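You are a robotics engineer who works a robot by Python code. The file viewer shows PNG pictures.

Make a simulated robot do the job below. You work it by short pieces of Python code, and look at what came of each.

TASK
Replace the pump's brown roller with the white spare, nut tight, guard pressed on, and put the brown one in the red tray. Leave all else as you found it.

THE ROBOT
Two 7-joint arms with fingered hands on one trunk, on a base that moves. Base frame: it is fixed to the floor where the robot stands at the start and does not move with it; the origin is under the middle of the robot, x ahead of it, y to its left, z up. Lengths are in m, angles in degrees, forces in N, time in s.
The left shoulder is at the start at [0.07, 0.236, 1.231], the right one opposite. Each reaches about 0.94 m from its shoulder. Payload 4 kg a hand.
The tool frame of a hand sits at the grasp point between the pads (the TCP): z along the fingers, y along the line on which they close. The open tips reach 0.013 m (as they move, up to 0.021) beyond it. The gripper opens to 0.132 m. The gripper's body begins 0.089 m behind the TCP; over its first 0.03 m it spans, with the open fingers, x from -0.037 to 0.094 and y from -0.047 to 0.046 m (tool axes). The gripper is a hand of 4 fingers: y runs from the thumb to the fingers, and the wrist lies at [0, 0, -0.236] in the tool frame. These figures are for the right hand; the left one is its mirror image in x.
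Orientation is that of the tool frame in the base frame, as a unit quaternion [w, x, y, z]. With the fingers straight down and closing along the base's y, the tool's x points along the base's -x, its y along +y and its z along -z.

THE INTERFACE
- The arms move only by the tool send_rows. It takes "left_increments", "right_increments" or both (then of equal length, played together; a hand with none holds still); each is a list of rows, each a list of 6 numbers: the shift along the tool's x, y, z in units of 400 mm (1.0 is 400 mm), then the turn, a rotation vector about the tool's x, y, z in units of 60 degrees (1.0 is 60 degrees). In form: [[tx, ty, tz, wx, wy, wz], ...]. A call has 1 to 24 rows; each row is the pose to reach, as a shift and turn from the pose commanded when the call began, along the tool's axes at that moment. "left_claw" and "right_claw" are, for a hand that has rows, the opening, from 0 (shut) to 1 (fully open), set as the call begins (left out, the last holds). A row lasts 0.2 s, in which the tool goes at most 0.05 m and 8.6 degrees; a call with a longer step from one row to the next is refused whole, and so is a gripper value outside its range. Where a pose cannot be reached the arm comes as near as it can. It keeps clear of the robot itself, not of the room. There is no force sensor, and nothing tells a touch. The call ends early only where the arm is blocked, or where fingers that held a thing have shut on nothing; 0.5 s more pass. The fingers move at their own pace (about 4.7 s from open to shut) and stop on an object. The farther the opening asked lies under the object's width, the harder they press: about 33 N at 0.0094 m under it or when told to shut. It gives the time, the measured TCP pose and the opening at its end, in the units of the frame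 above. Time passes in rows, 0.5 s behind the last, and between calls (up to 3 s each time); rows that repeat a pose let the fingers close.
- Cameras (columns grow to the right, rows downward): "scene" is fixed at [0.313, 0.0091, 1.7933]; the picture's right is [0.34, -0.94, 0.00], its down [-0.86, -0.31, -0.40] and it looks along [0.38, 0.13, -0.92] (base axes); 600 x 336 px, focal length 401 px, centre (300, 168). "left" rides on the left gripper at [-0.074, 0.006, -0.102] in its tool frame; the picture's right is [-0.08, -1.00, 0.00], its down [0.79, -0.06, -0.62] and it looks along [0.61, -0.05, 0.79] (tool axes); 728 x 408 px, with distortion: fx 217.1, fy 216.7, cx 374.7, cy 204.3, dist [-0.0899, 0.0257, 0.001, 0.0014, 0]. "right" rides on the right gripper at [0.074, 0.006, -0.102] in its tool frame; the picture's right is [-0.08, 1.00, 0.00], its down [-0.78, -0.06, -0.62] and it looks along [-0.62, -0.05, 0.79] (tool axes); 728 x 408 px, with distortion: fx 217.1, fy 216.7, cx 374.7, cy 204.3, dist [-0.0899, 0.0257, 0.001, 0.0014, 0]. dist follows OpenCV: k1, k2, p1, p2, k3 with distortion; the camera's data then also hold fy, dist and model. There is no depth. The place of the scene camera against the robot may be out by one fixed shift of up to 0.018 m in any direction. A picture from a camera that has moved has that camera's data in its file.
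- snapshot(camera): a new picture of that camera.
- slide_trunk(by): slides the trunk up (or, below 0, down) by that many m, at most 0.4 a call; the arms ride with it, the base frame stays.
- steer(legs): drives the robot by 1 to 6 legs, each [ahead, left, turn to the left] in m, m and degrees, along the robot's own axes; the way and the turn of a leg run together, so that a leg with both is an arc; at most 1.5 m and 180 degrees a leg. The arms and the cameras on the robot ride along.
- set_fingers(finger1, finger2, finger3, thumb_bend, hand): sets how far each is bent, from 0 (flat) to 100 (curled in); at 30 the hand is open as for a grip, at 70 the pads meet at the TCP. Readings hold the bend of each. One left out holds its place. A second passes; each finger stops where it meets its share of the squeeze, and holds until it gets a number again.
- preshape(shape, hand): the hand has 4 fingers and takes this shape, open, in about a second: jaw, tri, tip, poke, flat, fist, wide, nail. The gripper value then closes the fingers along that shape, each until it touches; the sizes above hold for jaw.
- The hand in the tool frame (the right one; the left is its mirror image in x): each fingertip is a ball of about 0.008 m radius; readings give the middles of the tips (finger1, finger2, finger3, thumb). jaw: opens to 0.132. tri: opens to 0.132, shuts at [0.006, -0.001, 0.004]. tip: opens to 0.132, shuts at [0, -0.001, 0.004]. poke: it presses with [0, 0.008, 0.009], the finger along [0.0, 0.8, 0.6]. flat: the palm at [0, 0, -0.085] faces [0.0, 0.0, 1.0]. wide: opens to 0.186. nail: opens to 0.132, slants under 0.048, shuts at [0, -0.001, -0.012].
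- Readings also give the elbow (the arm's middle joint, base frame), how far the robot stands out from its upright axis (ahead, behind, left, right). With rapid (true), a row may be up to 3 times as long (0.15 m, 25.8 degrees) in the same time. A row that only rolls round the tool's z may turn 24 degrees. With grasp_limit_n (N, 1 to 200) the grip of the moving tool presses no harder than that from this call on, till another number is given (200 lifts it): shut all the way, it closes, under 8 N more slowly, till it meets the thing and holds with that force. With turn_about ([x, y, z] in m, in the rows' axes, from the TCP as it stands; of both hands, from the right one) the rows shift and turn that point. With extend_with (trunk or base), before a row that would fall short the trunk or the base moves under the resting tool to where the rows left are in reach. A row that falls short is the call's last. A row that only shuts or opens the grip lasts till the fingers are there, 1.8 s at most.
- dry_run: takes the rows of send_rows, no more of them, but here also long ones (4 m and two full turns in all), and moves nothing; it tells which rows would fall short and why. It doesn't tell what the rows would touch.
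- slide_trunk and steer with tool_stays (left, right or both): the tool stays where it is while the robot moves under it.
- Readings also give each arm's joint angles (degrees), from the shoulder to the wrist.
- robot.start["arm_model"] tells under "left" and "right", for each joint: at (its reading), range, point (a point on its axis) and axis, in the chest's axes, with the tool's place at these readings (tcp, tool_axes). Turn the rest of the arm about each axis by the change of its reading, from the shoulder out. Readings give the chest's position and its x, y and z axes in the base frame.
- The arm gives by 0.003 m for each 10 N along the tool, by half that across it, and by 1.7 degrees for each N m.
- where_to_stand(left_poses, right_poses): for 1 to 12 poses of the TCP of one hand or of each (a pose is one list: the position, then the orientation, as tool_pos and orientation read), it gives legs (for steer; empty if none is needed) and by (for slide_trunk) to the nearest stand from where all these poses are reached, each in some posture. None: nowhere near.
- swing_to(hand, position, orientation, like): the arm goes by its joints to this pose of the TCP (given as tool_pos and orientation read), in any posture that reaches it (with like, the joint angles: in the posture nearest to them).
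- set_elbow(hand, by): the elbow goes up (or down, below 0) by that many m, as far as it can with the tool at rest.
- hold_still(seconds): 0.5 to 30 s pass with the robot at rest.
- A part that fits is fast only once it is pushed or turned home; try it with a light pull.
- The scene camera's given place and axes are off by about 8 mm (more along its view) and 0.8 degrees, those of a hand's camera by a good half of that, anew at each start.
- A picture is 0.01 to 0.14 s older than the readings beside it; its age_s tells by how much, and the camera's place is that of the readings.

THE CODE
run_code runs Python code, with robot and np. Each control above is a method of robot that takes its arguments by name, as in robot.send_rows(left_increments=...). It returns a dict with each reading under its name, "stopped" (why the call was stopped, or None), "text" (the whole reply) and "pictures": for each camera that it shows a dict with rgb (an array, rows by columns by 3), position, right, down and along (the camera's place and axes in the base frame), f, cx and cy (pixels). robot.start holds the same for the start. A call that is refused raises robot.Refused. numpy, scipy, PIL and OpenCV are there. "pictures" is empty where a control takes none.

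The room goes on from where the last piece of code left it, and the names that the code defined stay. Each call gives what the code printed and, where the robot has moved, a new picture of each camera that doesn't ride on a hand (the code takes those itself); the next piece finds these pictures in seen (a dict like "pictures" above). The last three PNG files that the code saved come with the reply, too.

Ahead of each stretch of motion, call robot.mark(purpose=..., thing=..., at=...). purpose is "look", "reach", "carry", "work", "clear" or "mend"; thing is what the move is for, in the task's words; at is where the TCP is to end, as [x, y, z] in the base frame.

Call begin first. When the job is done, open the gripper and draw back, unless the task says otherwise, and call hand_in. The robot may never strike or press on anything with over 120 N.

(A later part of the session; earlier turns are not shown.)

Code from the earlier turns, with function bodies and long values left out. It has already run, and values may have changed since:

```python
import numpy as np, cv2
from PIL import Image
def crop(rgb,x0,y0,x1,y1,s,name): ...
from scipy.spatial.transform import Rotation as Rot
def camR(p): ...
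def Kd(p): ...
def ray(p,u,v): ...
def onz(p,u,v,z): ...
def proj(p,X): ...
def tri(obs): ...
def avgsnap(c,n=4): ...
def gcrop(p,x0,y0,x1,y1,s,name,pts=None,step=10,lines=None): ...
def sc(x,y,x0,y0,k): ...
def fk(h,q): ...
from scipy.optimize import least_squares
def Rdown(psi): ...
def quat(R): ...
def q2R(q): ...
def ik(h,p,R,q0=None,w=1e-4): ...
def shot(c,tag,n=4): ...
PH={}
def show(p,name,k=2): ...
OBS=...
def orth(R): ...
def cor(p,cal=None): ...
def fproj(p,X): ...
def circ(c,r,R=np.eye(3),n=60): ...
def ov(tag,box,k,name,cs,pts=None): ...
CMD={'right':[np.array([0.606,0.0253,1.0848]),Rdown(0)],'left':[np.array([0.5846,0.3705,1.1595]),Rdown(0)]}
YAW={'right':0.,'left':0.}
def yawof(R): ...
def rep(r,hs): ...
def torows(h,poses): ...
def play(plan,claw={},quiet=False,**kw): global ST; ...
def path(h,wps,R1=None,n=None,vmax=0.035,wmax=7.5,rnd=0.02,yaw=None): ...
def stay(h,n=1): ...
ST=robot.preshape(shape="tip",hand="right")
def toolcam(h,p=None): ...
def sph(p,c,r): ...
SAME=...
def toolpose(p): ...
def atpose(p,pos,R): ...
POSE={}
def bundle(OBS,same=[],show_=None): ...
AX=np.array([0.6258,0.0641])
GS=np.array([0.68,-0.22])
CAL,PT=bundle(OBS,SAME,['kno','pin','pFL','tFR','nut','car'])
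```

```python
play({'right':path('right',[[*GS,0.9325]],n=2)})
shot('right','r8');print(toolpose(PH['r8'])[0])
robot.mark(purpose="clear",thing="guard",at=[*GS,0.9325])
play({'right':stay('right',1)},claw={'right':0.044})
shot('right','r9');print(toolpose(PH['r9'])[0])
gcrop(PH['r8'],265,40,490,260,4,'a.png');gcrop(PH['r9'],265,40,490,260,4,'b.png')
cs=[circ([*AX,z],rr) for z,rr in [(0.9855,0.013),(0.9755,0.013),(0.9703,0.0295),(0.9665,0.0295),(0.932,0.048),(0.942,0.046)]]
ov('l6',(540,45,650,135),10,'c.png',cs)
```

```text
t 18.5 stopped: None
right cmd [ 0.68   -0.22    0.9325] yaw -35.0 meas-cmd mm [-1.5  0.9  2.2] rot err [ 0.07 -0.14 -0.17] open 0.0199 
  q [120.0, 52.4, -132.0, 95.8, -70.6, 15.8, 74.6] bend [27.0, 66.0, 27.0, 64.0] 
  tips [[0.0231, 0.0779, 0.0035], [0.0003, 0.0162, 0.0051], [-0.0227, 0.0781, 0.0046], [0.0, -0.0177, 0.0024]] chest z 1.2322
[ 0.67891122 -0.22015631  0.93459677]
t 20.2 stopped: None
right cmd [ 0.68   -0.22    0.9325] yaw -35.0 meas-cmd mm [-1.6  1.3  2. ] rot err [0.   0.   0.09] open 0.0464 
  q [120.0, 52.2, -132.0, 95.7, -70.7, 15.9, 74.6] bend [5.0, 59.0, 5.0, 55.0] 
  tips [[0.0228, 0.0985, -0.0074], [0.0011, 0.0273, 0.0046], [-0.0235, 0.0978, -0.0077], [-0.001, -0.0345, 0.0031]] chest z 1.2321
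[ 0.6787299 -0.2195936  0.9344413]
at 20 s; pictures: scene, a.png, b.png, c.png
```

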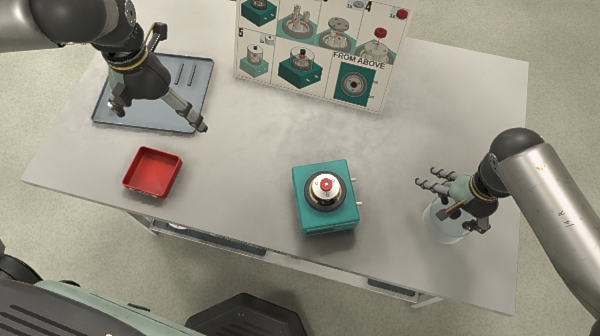

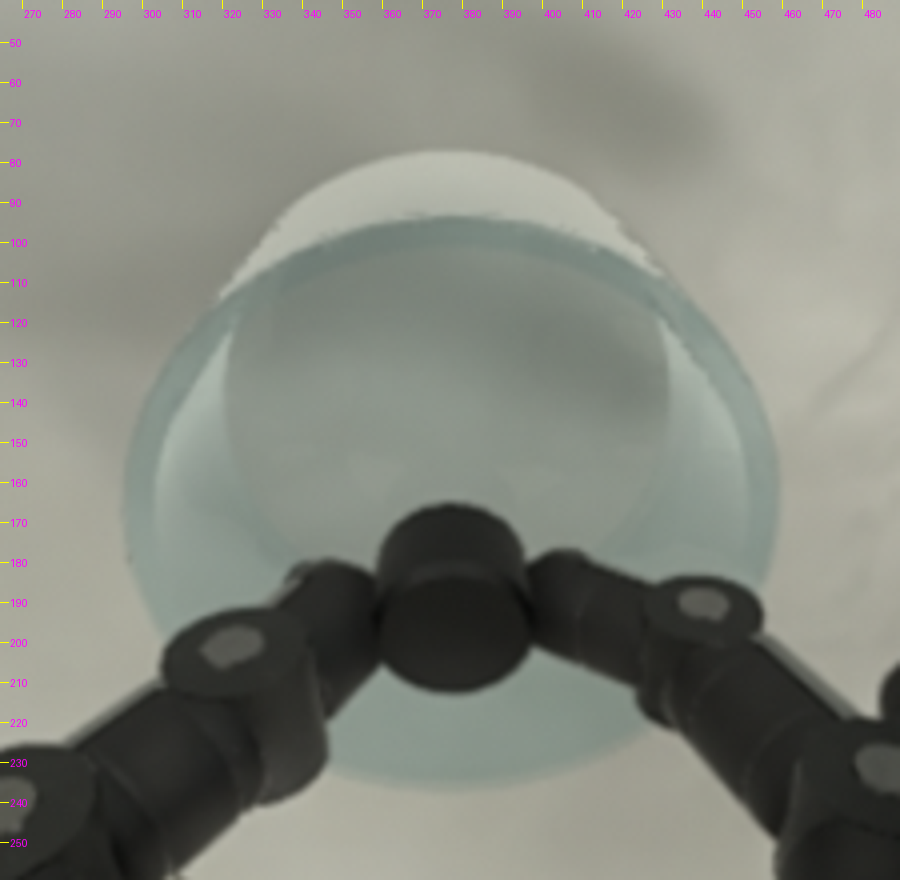

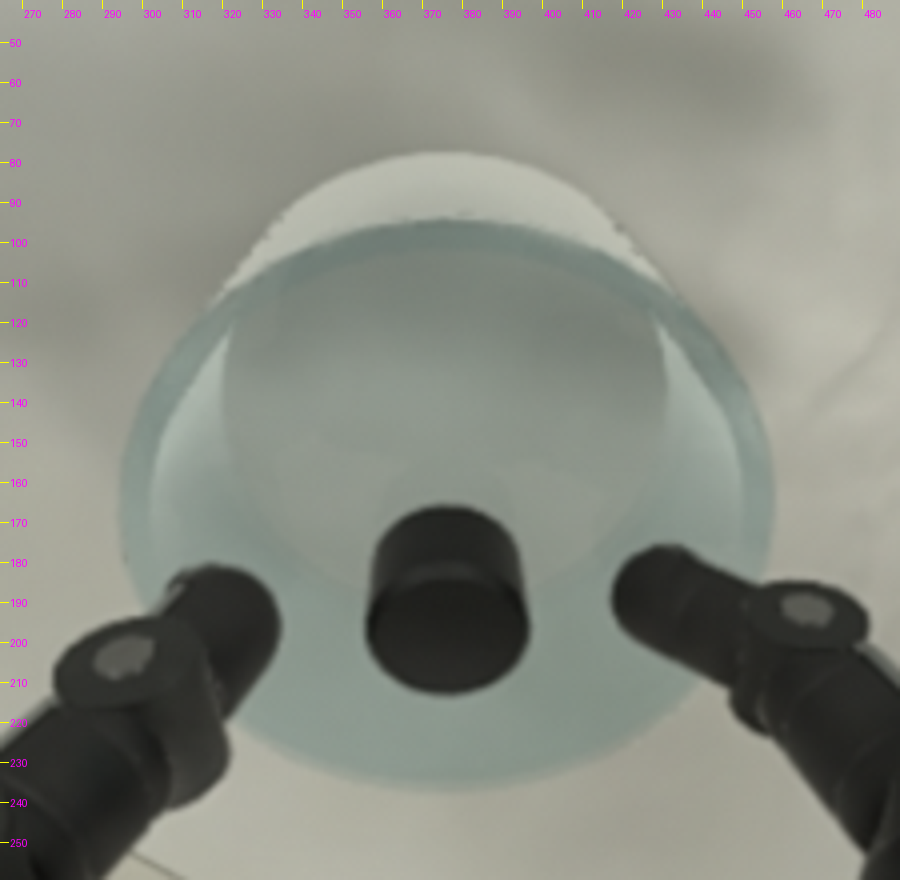

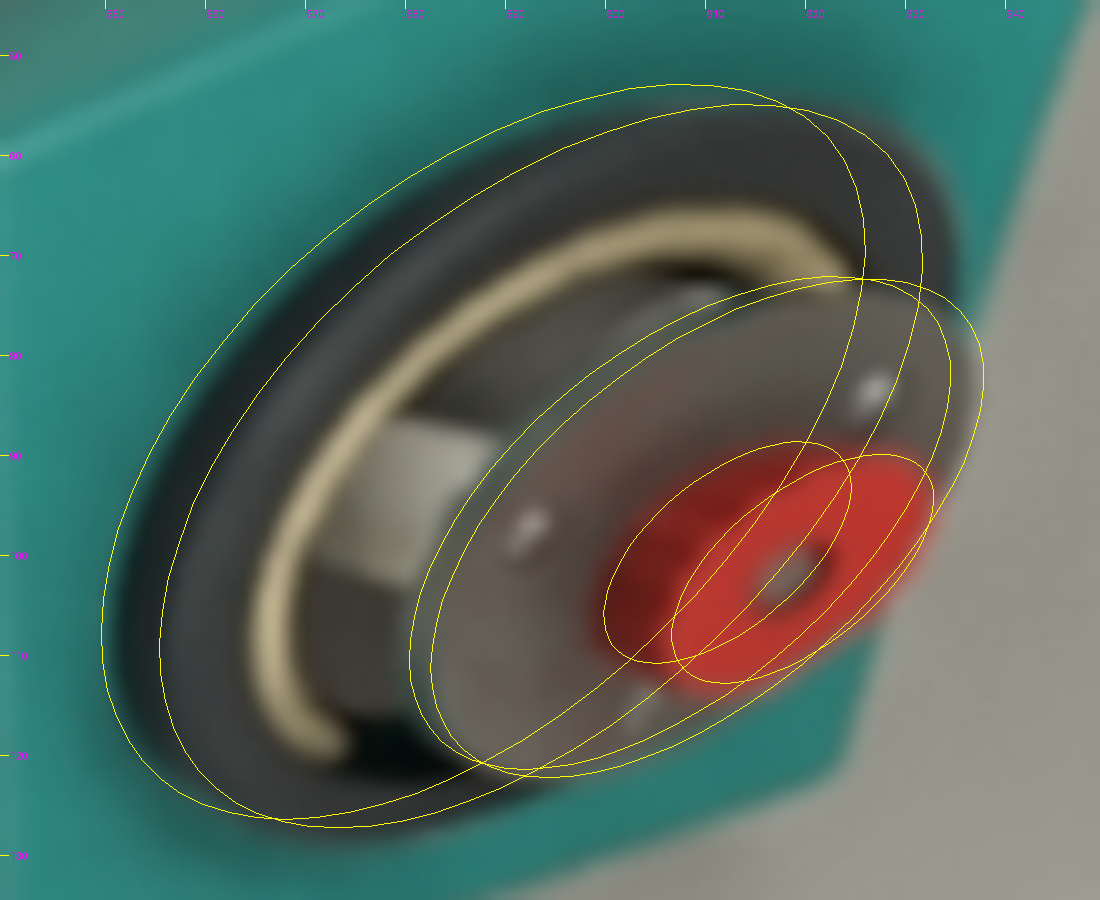

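```python
GUARD_SET=(toolpose(PH['r9'])[0].copy(),-35.)
robot.mark(purpose="reach",thing="nut",at=[*AX,0.985])
play({'right':path('right',[[*GS,0.99],[0.635,0.02,1.04],[*AX,1.035],[*AX,1.003]],yaw=-75,rnd=0.03,n=16)},claw={'right':0.042})
shot('right','r10');print(toolpose(PH['r10'])[0])
show(PH['r10'],'a.png')
cs=[circ([*AX,z],rr) for z,rr in [(0.985,0.0135),(0.9703,0.0295)]]
ov('r10',(300,90,460,230),8,'b.png',cs,pts=[PT[k] for k in ['pinL','pinR','pinN','nuttop']])
```

```text
t 24.4 stopped: None
right cmd [0.6258 0.0641 1.003 ] yaw -75.0 meas-cmd mm [ 0.4  1.1 -1.1] rot err [-0.14 -0.18  0.27] open 0.0429 
  q [121.4, 24.6, -114.9, 111.0, -69.7, 22.2, 158.8] bend [2.0, 57.0, 2.0, 57.0] 
  tips [[0.0231, 0.1004, -0.01], [0.0008, 0.0282, 0.0049], [-0.0221, 0.0995, -0.0106], [-0.0001, -0.0312, 0.0028]] chest z 1.2319
[0.62542791 0.06470956 1.00167533]
at 24 s; pictures: scene, a.png, b.png
```

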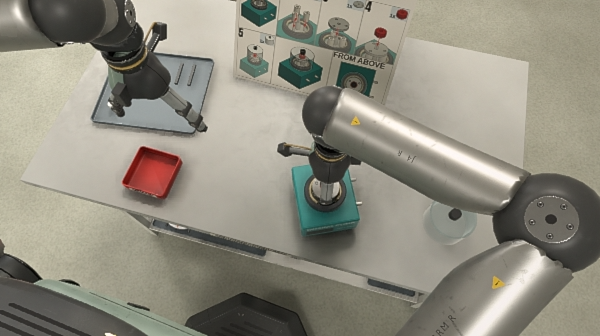

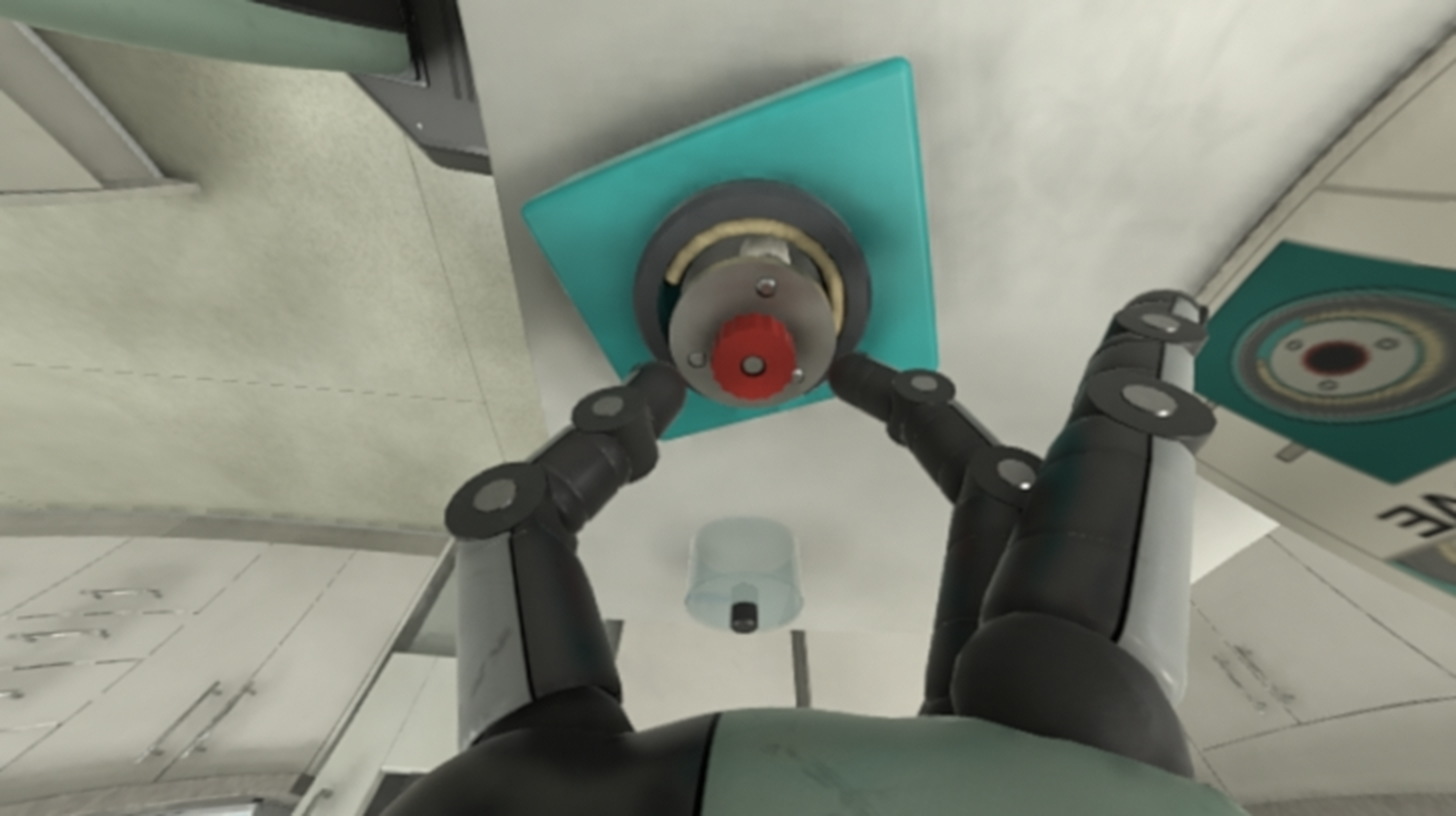

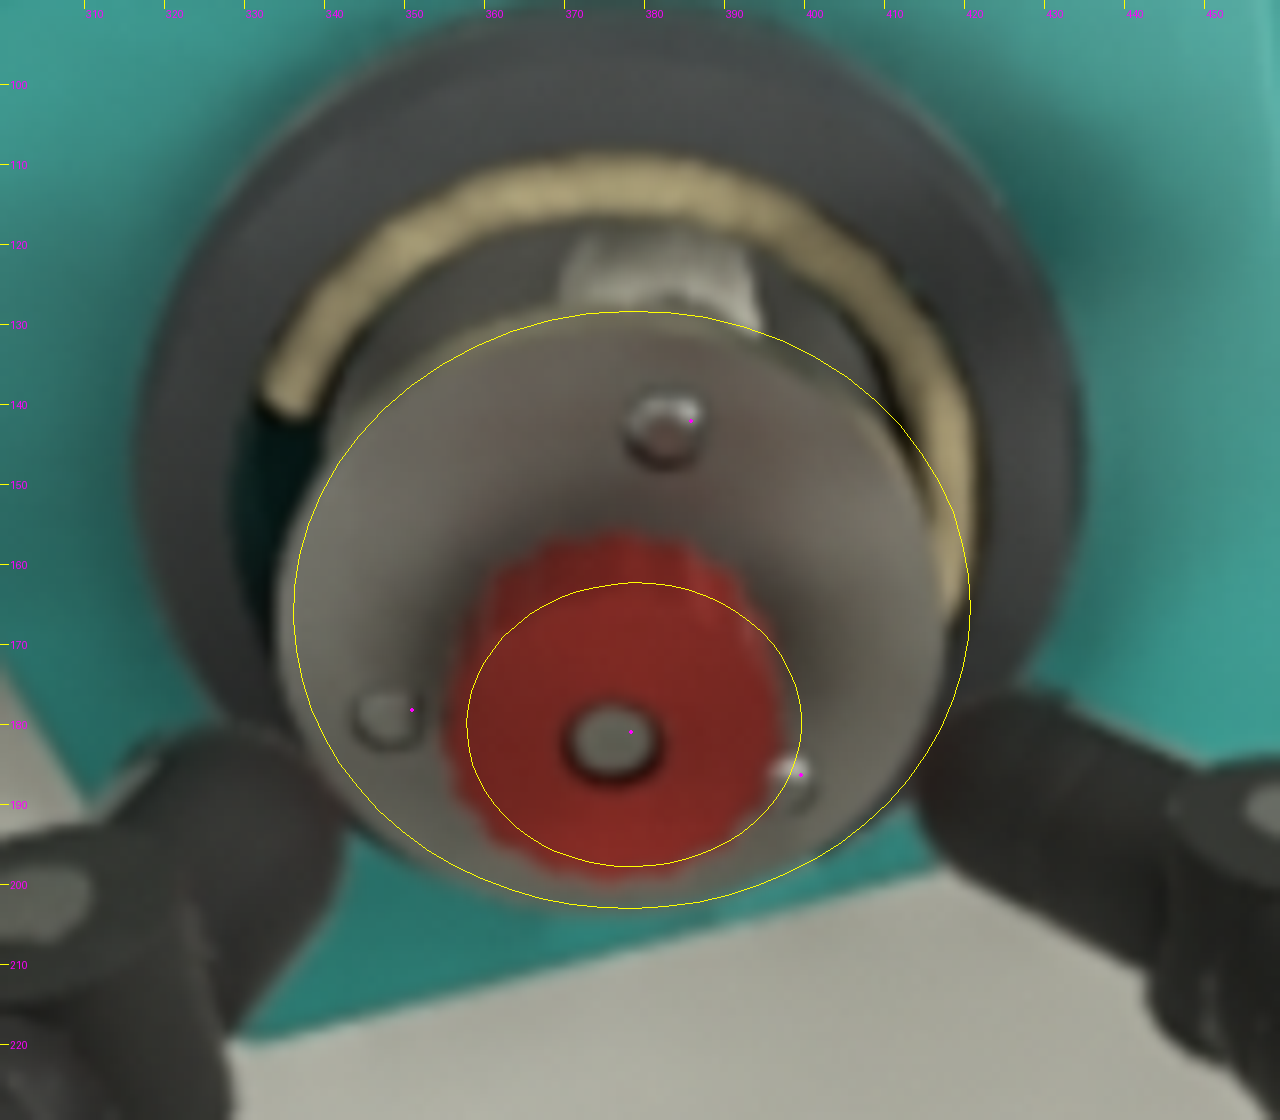

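```python
for k,uv in {'nuttop':(376.1,182.4),'pinL':(382.4,143.3),'pinN':(348,179.6),'pinR':(397.8,187.3),'pFL':(260.5,105.3),'pBL':(453.5,28),'pFR':(331,220.3)}.items():OBS[k]['r10']=uv
CAL,PT=bundle(OBS,SAME,['kno','pin','pFL','tFR','nut','car'])
for t in ['r2','r3','r5','r10']:print(t,POSE[t][0],toolpose(PH[t])[0],((PT['nuttop']-POSE[t][0])@POSE[t][1]).round(4))
```

```text
rms 0.5608894687327012 max 3.1045614259115597
[[-0.0017  0.0052  0.0142 -0.0014 -0.0001 -0.0041  0.0035  0.0046  0.0028  0.0053  0.004   0.0026]
 [ 0.0007  0.0036  0.0014  0.003   0.002   0.0037  0.0017  0.0018  0.0013  0.0049  0.0029  0.0029]
 [-0.0013  0.0007 -0.0006 -0.0014 -0.0002 -0.0027  0.0005  0.0005  0.0006  0.0028  0.0024  0.0025]]
knob [0.6252 0.0644 1.0126] [0.0006 0.0004 0.0009]
pinL [0.6256 0.0851 0.9718] [0.0004 0.0004 0.0008]
pinR [0.6435 0.0538 0.9717] [0.0005 0.0005 0.0009]
pinN [0.607  0.0539 0.9719] [0.0004 0.0004 0.0009]
pFL [0.5315 0.0831 0.932 ] [0.0006 0.0005 0.001 ]
tFR [ 0.5248 -0.4046  0.8582] [0.0012 0.0021 0.0018]
cardBR [ 0.9134 -0.0022  0.8568] [0.0043 0.0014 0.004 ]
nuttop [0.6252 0.0641 0.9859] [0.0005 0.0004 0.0009]
r2 [0.62539455 0.06484832 1.0347933 ] [0.62555806 0.06469957 1.03483019] [ 0.0001 -0.0008  0.0489]
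r3 [0.62573172 0.06408166 1.00996235] [0.62577809 0.06465517 1.00987459] [ 0.0005 -0.      0.0241]
r5 [0.62603011 0.06411107 1.02377061] [0.62591753 0.0644084  1.02368658] [ 0.0008 -0.0001  0.0379]
r10 [0.62564905 0.06465761 1.00145512] [0.62542791 0.06470956 1.00167533] [-0.0004 -0.0007  0.0156]
at 24 s; pictures: none, as the robot has not moved
```

```python
AX=np.array([0.6253,0.0642])
NP=np.array([0.6254,0.0638,0.9862])
play({'right':path('right',[NP],n=4)},claw={'right':0.036})
shot('right','r11');print(toolpose(PH['r11'])[0])
play({'right':stay('right',1)},claw={'right':0.012})
shot('right','r12');print(toolpose(PH['r12'])[0])
gcrop(PH['r11'],300,90,460,230,6,'a.png');gcrop(PH['r12'],300,90,460,230,6,'b.png')
gcrop(shot('left','l12'),540,45,680,150,7,'c.png')
```

```text
t 25.7 stopped: None
right cmd [0.6254 0.0638 0.9862] yaw -75.0 meas-cmd mm [-0.6  0.7 -0.3] rot err [-0.16 -0.02 -0.21] open 0.0354 
  q [119.5, 24.6, -115.5, 111.1, -69.0, 20.2, 159.4] bend [2.0, 59.0, 2.0, 59.0] 
  tips [[0.0237, 0.1025, -0.0118], [0.0004, 0.0247, 0.0051], [-0.0231, 0.1021, -0.0118], [-0.0011, -0.0288, 0.0043]] chest z 1.2319
[0.62530295 0.06399499 0.98596395]
t 26.8 stopped: None
right cmd [0.6254 0.0638 0.9862] yaw -75.0 meas-cmd mm [ 0.5 -0.3 -2.3] rot err [-0.41  0.6  -0.3 ] open 0.0262 
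  q [119.4, 24.4, -115.6, 110.6, -69.2, 20.8, 159.2] bend [9.0, 65.0, 9.0, 61.0] 
  tips [[0.0238, 0.0947, -0.005], [0.0004, 0.0178, 0.0039], [-0.0236, 0.0948, -0.0047], [0.0003, -0.0238, 0.0048]] chest z 1.2318
[0.62527308 0.06329953 0.98452642]
at 32 s; pictures: scene, a.png, b.png, c.png
```

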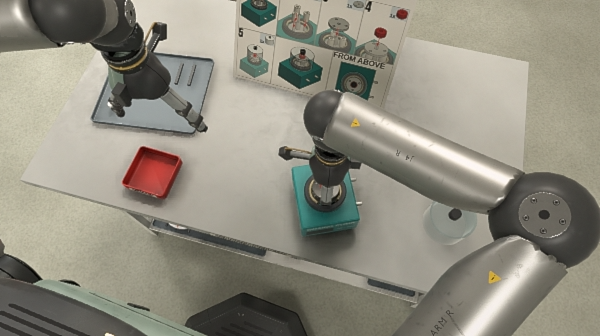

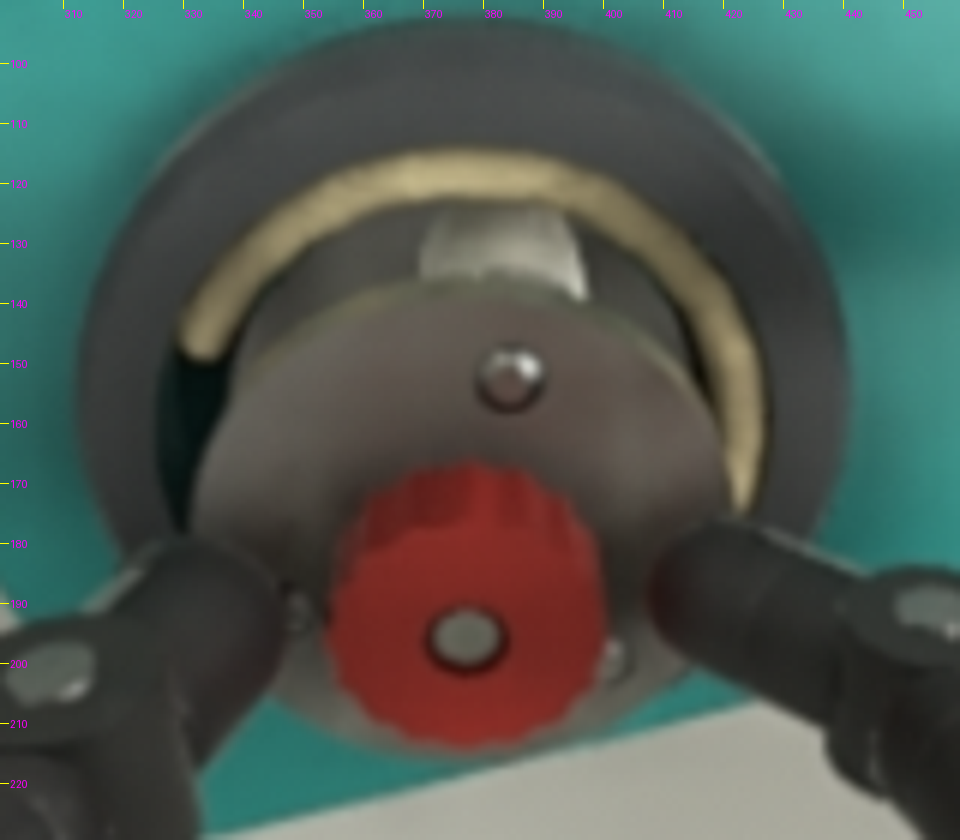

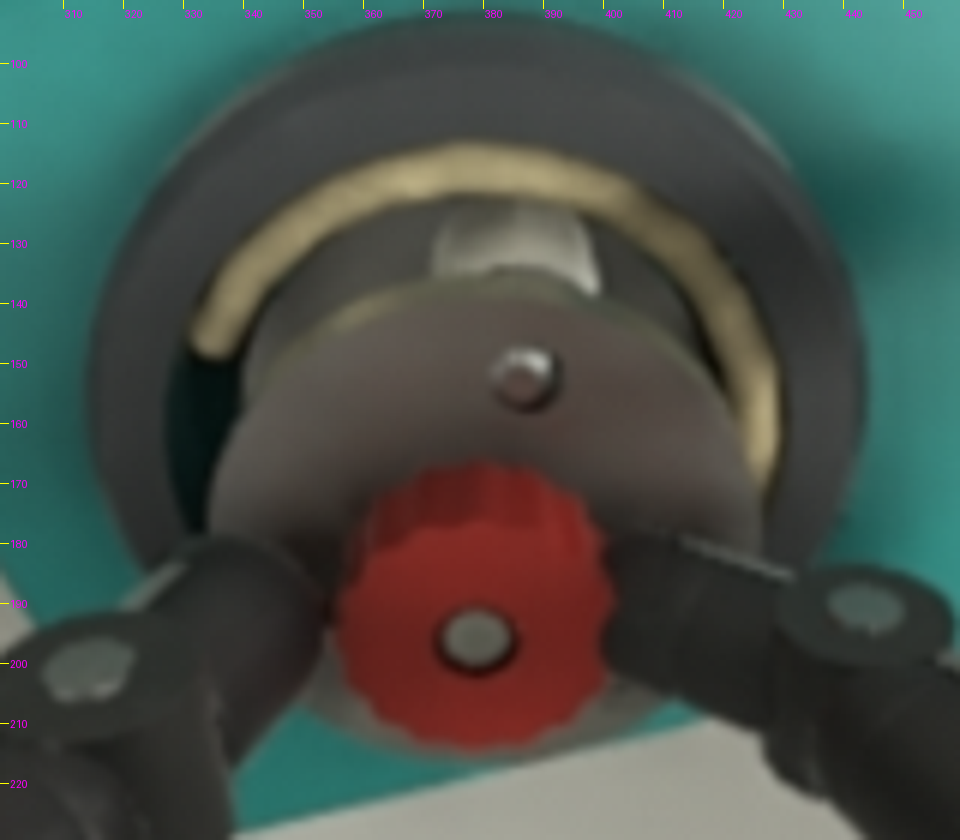

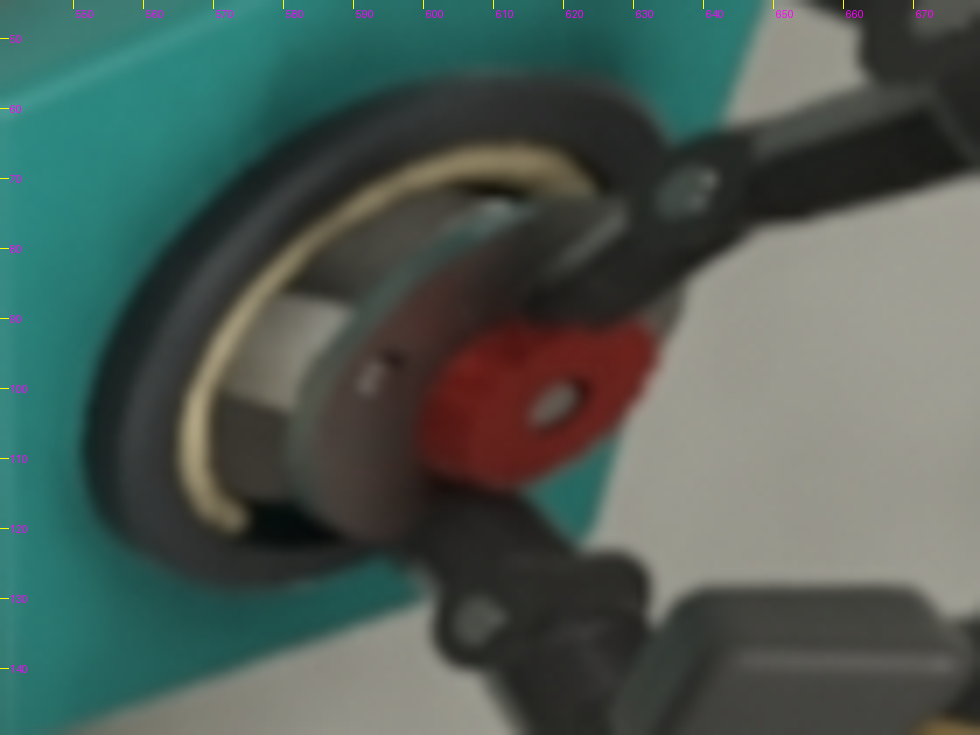

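```python
gcrop(shot('right','r12b'),300,90,460,230,6,'a.png')
robot.mark(purpose="work",thing="nut",at=[*AX,0.988])
def turn(h,y1,p1=None,step=18,pre=None):
    p0=CMD[h][0];p1=p0 if p1 is None else np.array(p1,float);y0=YAW[h]
    n=int(max(2,np.ceil(abs(y1-y0)/step*1.15)));t=np.arange(1,n+1)/n;a=0.13
    s_=np.where(t<a,t*t/(2*a),np.where(t>1-a,1-a-(1-t)**2/(2*a),t-a/2))/(1-a)
    return [(p0+(p1-p0)*x,Rdown(y0+(y1-y0)*x)) for x in s_]
up=np.array([0,0,0.001])
ps=[(NP+1.5*up,Rdown(-73)),(NP+2*up,Rdown(-68))]+[(NP+2*up,Rdown(y)) for y in [-60,-52,-44,-36,-30]]
play({'right':ps})
shot('right','r13');print(toolpose(PH['r13'])[0])
gcrop(PH['r13'],300,90,460,230,6,'b.png')
gcrop(shot('left','l13'),540,45,680,150,7,'c.png')
```

```text
t 38.2 stopped: None
right cmd [0.6254 0.0638 0.9882] yaw -30.0 meas-cmd mm [-1.6  2.9 -2.6] rot err [0.14 0.08 0.09] open 0.024 
  q [123.0, 23.2, -120.0, 112.0, -64.0, 22.0, 115.9] bend [27.0, 66.0, 27.0, 63.0] 
  tips [[0.023, 0.0779, 0.0029], [-0.0002, 0.0162, 0.0039], [-0.0232, 0.0786, 0.0029], [0.0004, -0.019, 0.0022]] chest z 1.232
[0.62321882 0.066325   0.9862096 ]
at 38 s; pictures: scene, a.png, b.png, c.png
```

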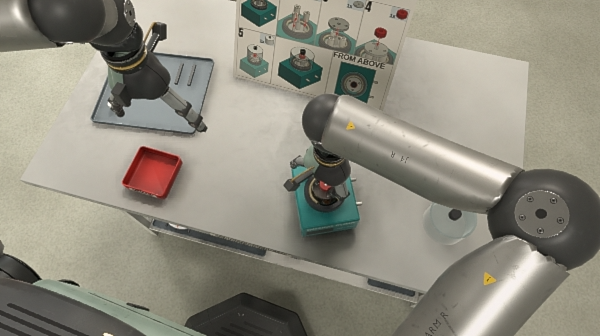

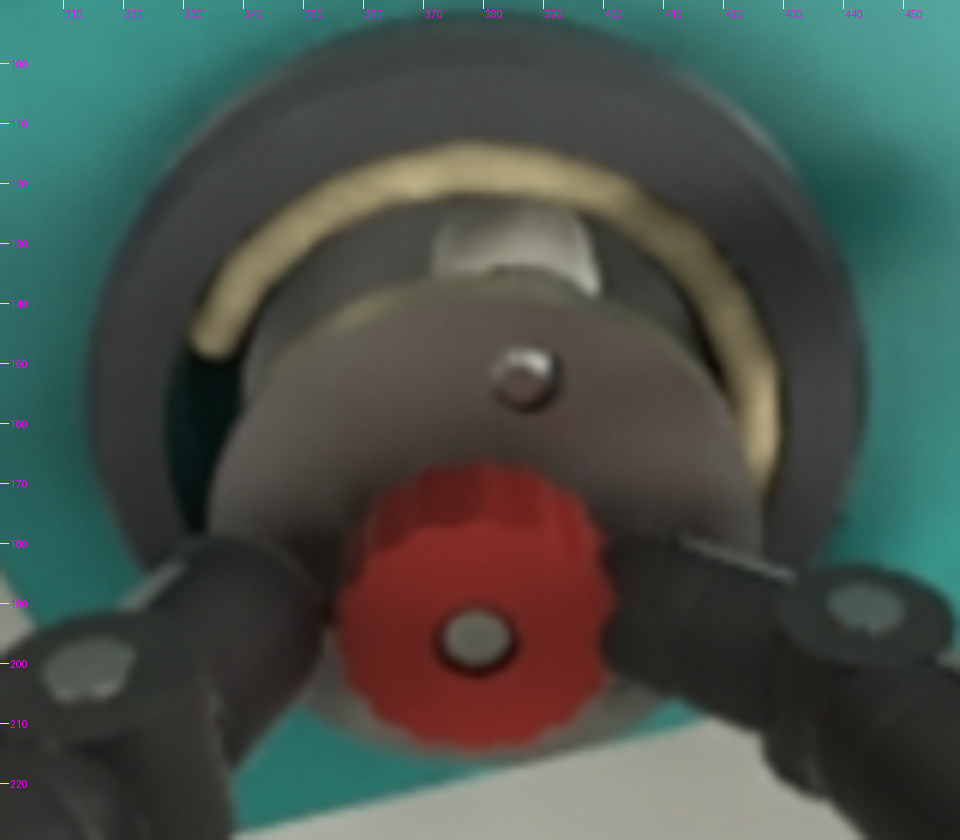

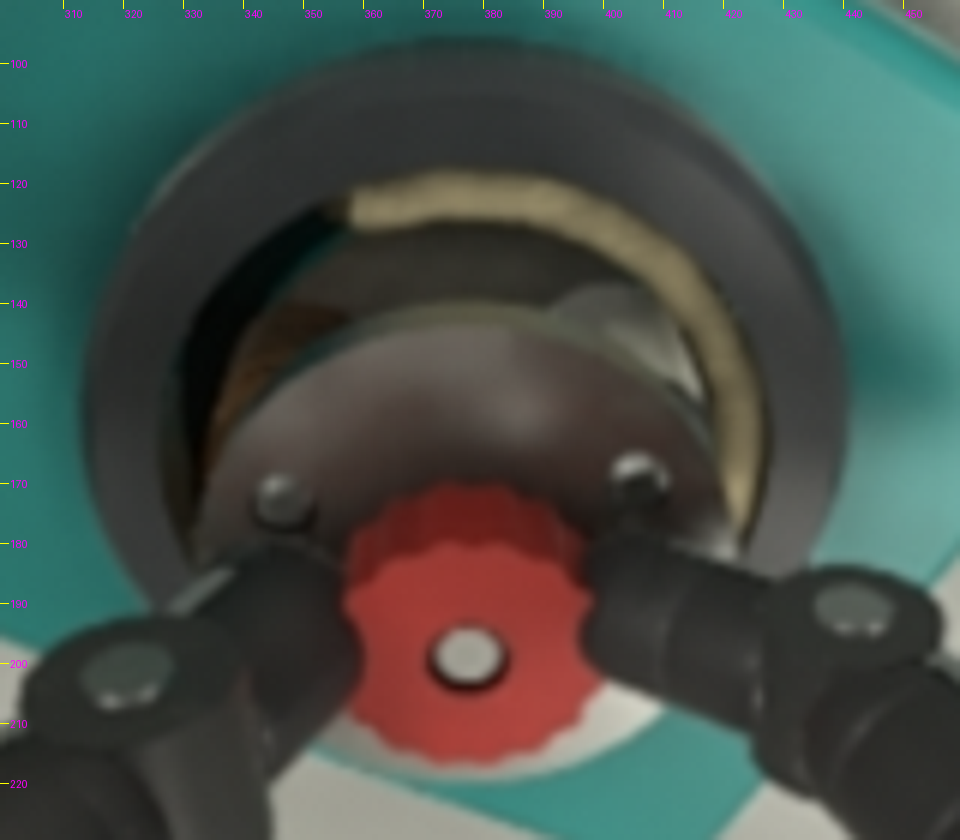

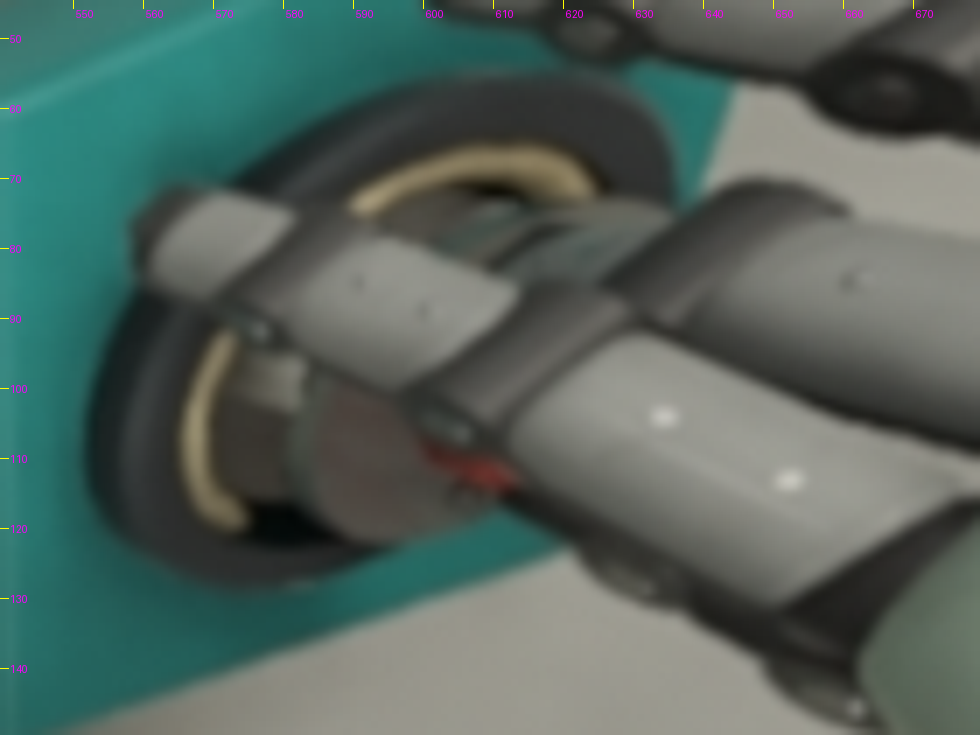

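```python
def camof(tag,pose=None):
    p=PH[tag]
    if p['cam']=='scene':return cor(p)
    return cor(atpose(p,*(pose if pose is not None else POSE.get(tag,toolpose(p)))))
def sample(C,X):
    uv=fproj(C,X.reshape(-1,3)).astype(np.float32).reshape(*X.shape[:2],2)
    return cv2.remap(C['rgb'].astype(np.float32),uv[...,0],uv[...,1],cv2.INTER_CUBIC)
def rect(C,c,z,half=0.035,n=560):
    g=np.linspace(half,-half,n);X=np.stack([c[0]+g[:,None]+0*g,c[1]+0*g[:,None]+g,np.full((n,n),z)],-1)
    im=sample(C,X).clip(0,255).astype(np.uint8)
    return im
def ribs(tag,uvc,z):
    C=camof(tag);c=onz(C,*uvc,z);a=np.radians(np.arange(360));rr=np.linspace(0.0125,0.0145,9)
    X=np.stack([c[0]+rr[:,None]*np.cos(a),c[1]+rr[:,None]*np.sin(a),np.full((9,360),z)],-1)
    v=sample(C,X).mean(0)[:,1]
    y=yawof(toolpose(PH[tag])[1]);w=np.clip(np.cos((((np.degrees(a)-y+180)%360)-180).clip(-65,65)/65*np.pi/2),0,1)
    from scipy.ndimage import gaussian_filter1d as gf
    v=v-gf(v,10,mode='wrap')
    F=[np.sum(w*v*np.exp(-1j*k*a)) for k in range(12,26)]
    print(tag,c.round(4),'yaw',round(y,1),[(k,round(abs(f)),round(-np.degrees(np.angle(f))/k,1)) for k,f in zip(range(12,26),F) if 15<=k<=21])
    return rect(C,c,z,0.03,480)
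Image.fromarray(np.hstack([ribs('r10',(376.1,182.4),0.986),ribs('r11',(377.3,196.2),0.986),ribs('r13',(377.6,199.2),0.986)])).save('a.png')
```

```text
r10 [0.6253 0.064  0.986 ] yaw -74.8 [(15, 141, np.float64(2.5)), (16, 188, np.float64(-2.2)), (17, 181, np.float64(-6.3)), (18, 125, np.float64(10.0)), (19, 52, np.float64(5.6)), (20, 2, np.float64(-5.8)), (21, 19, np.float64(6.9))]
r11 [0.6255 0.0638 0.986 ] yaw -75.2 [(15, 154, np.float64(3.2)), (16, 184, np.float64(-1.6)), (17, 166, np.float64(-5.8)), (18, 107, np.float64(-9.5)), (19, 33, np.float64(6.4)), (20, 26, np.float64(-7.9)), (21, 50, np.float64(6.2))]
r13 [0.6255 0.0651 0.986 ] yaw -29.9 [(15, 279, np.float64(10.7)), (16, 363, np.float64(8.7)), (17, 351, np.float64(6.9)), (18, 255, np.float64(5.4)), (19, 130, np.float64(4.5)), (20, 47, np.float64(5.6)), (21, 47, np.float64(7.4))]
at 38 s; pictures: a.png
```

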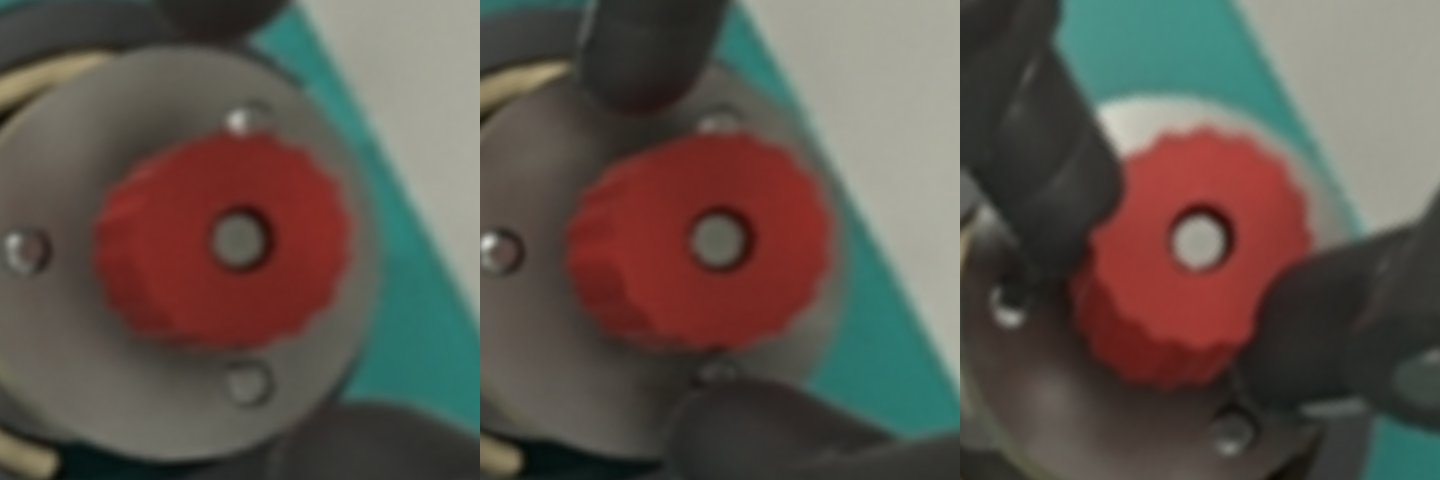

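```python
def refine(tag,obs,sp=0.0006,sr=0.0015):
    p=PH[tag];p0,R0=toolpose(p)
    def f(x):
        C=camof(tag,(p0+x[:3],Rot.from_rotvec(x[3:]).as_matrix()@R0))
        return np.r_[np.concatenate([(fproj(C,PT[k] if isinstance(k,str) else np.array(k))[0]-uv)/0.4 for k,uv in obs]),x[:3]/sp,x[3:]/sr]
    s_=least_squares(f,np.zeros(6),x_scale=0.001);x=s_.x
    POSE[tag]=(p0+x[:3],Rot.from_rotvec(x[3:]).as_matrix()@R0);print(tag,'pose',POSE[tag][0].round(4),'d',(x*1000).round(1),'res',(s_.fun[:-6]*0.4).round(1))
gcrop(PH['r13'],220,0,540,260,4,'a.png')
refine('r13',[('pinN',(347.3,173.8)),('pinL',(406,170))])
C=camof('r13');print(onz(C,377.6,199.2,0.986))
print(fproj(C,np.array([PT[k] for k in ['pFL','pFR','pBL','pBR']])))
tc=cor(toolcam('right',PH['r13']));tp=ST['right_fingertips']
gcrop(tc,330,150,430,230,12,'b.png',lines=[fproj(tc,sph(tc,tp[1],0.0075)),fproj(tc,sph(tc,tp[3],0.009))])
shot('scene','s13')
Image.fromarray(np.hstack([cv2.resize(PH[t]['rgb'][200:245,285:370],None,fx=8,fy=8,interpolation=cv2.INTER_CUBIC) for t in ['s6','s13']])).save('c.png')
```

```text
r13 pose [0.623  0.0654 0.9863] d [-0.2 -0.9  0.1  0.  -0.  -0.2] res [-0.1 -0.3 -0.1  0.4]
[0.62539552 0.0641817  0.986     ]
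[[313.26824099  20.91372705]
 [270.99255939 184.65634718]
 [501.62369608 130.92493454]
 [411.59609346 236.66751168]]
at 38 s; pictures: a.png, b.png, c.png
```

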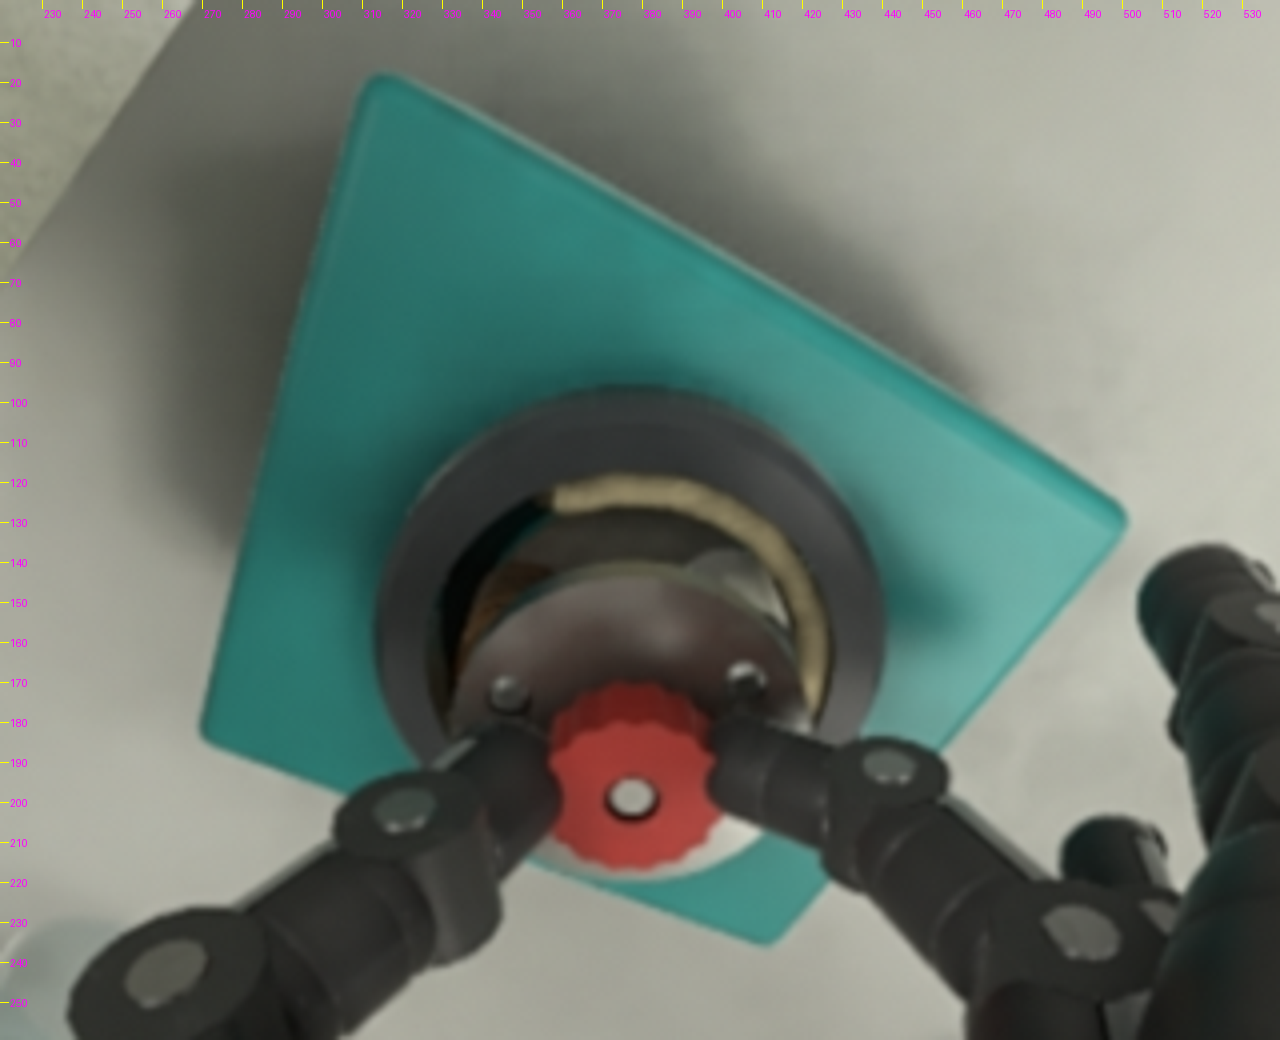

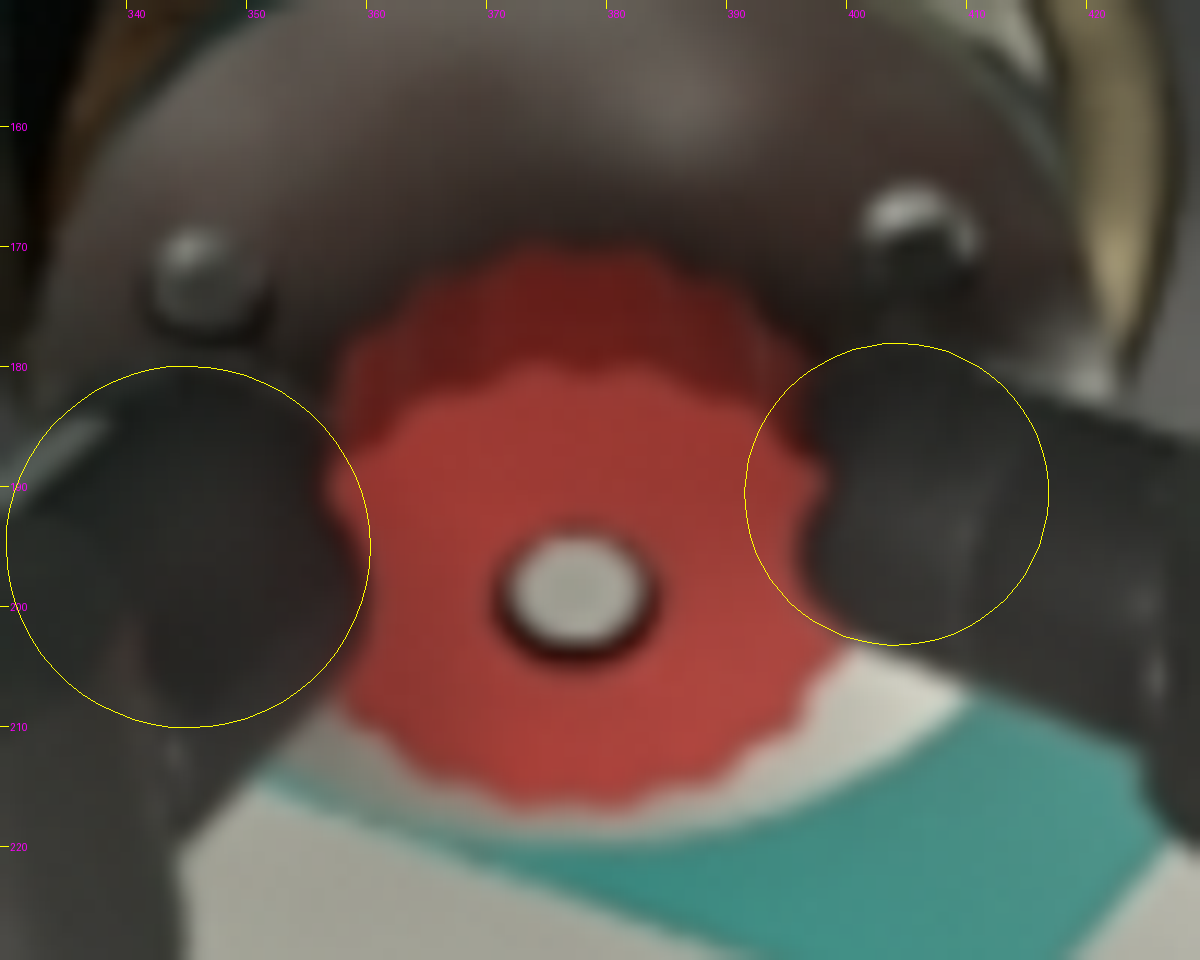

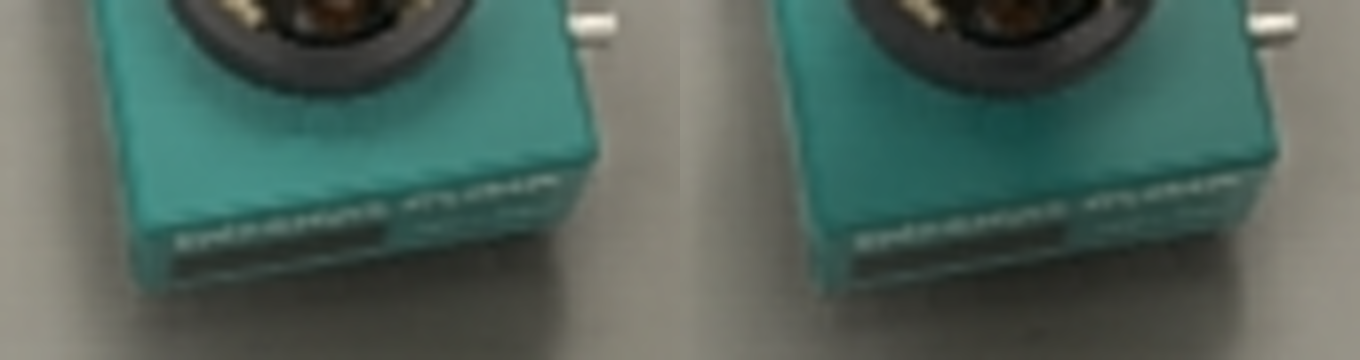

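```python
play({'right':turn('right',105)},grasp_limit_n=15)
shot('right','r14');print(toolpose(PH['r14'])[0])
gcrop(PH['r14'],300,90,460,230,7,'b.png')
gcrop(shot('left','l14'),540,45,680,150,7,'c.png')
```

```text
t 40.5 stopped: None
right cmd [0.6254 0.0638 0.9882] yaw 105.0 meas-cmd mm [ 0.4 -1.3 -0.6] rot err [0.14 0.18 0.11] open 0.0225 
  q [129.9, 19.6, -129.2, 112.9, -54.1, 25.6, -16.5] bend [27.0, 65.0, 27.0, 63.0] 
  tips [[0.023, 0.0779, 0.0029], [0.0002, 0.0173, 0.0036], [-0.0232, 0.0786, 0.0029], [-0.0004, -0.0196, 0.0032]] chest z 1.2306
[0.62504857 0.06211817 0.98683463]
at 40 s; pictures: scene, b.png, c.png
```

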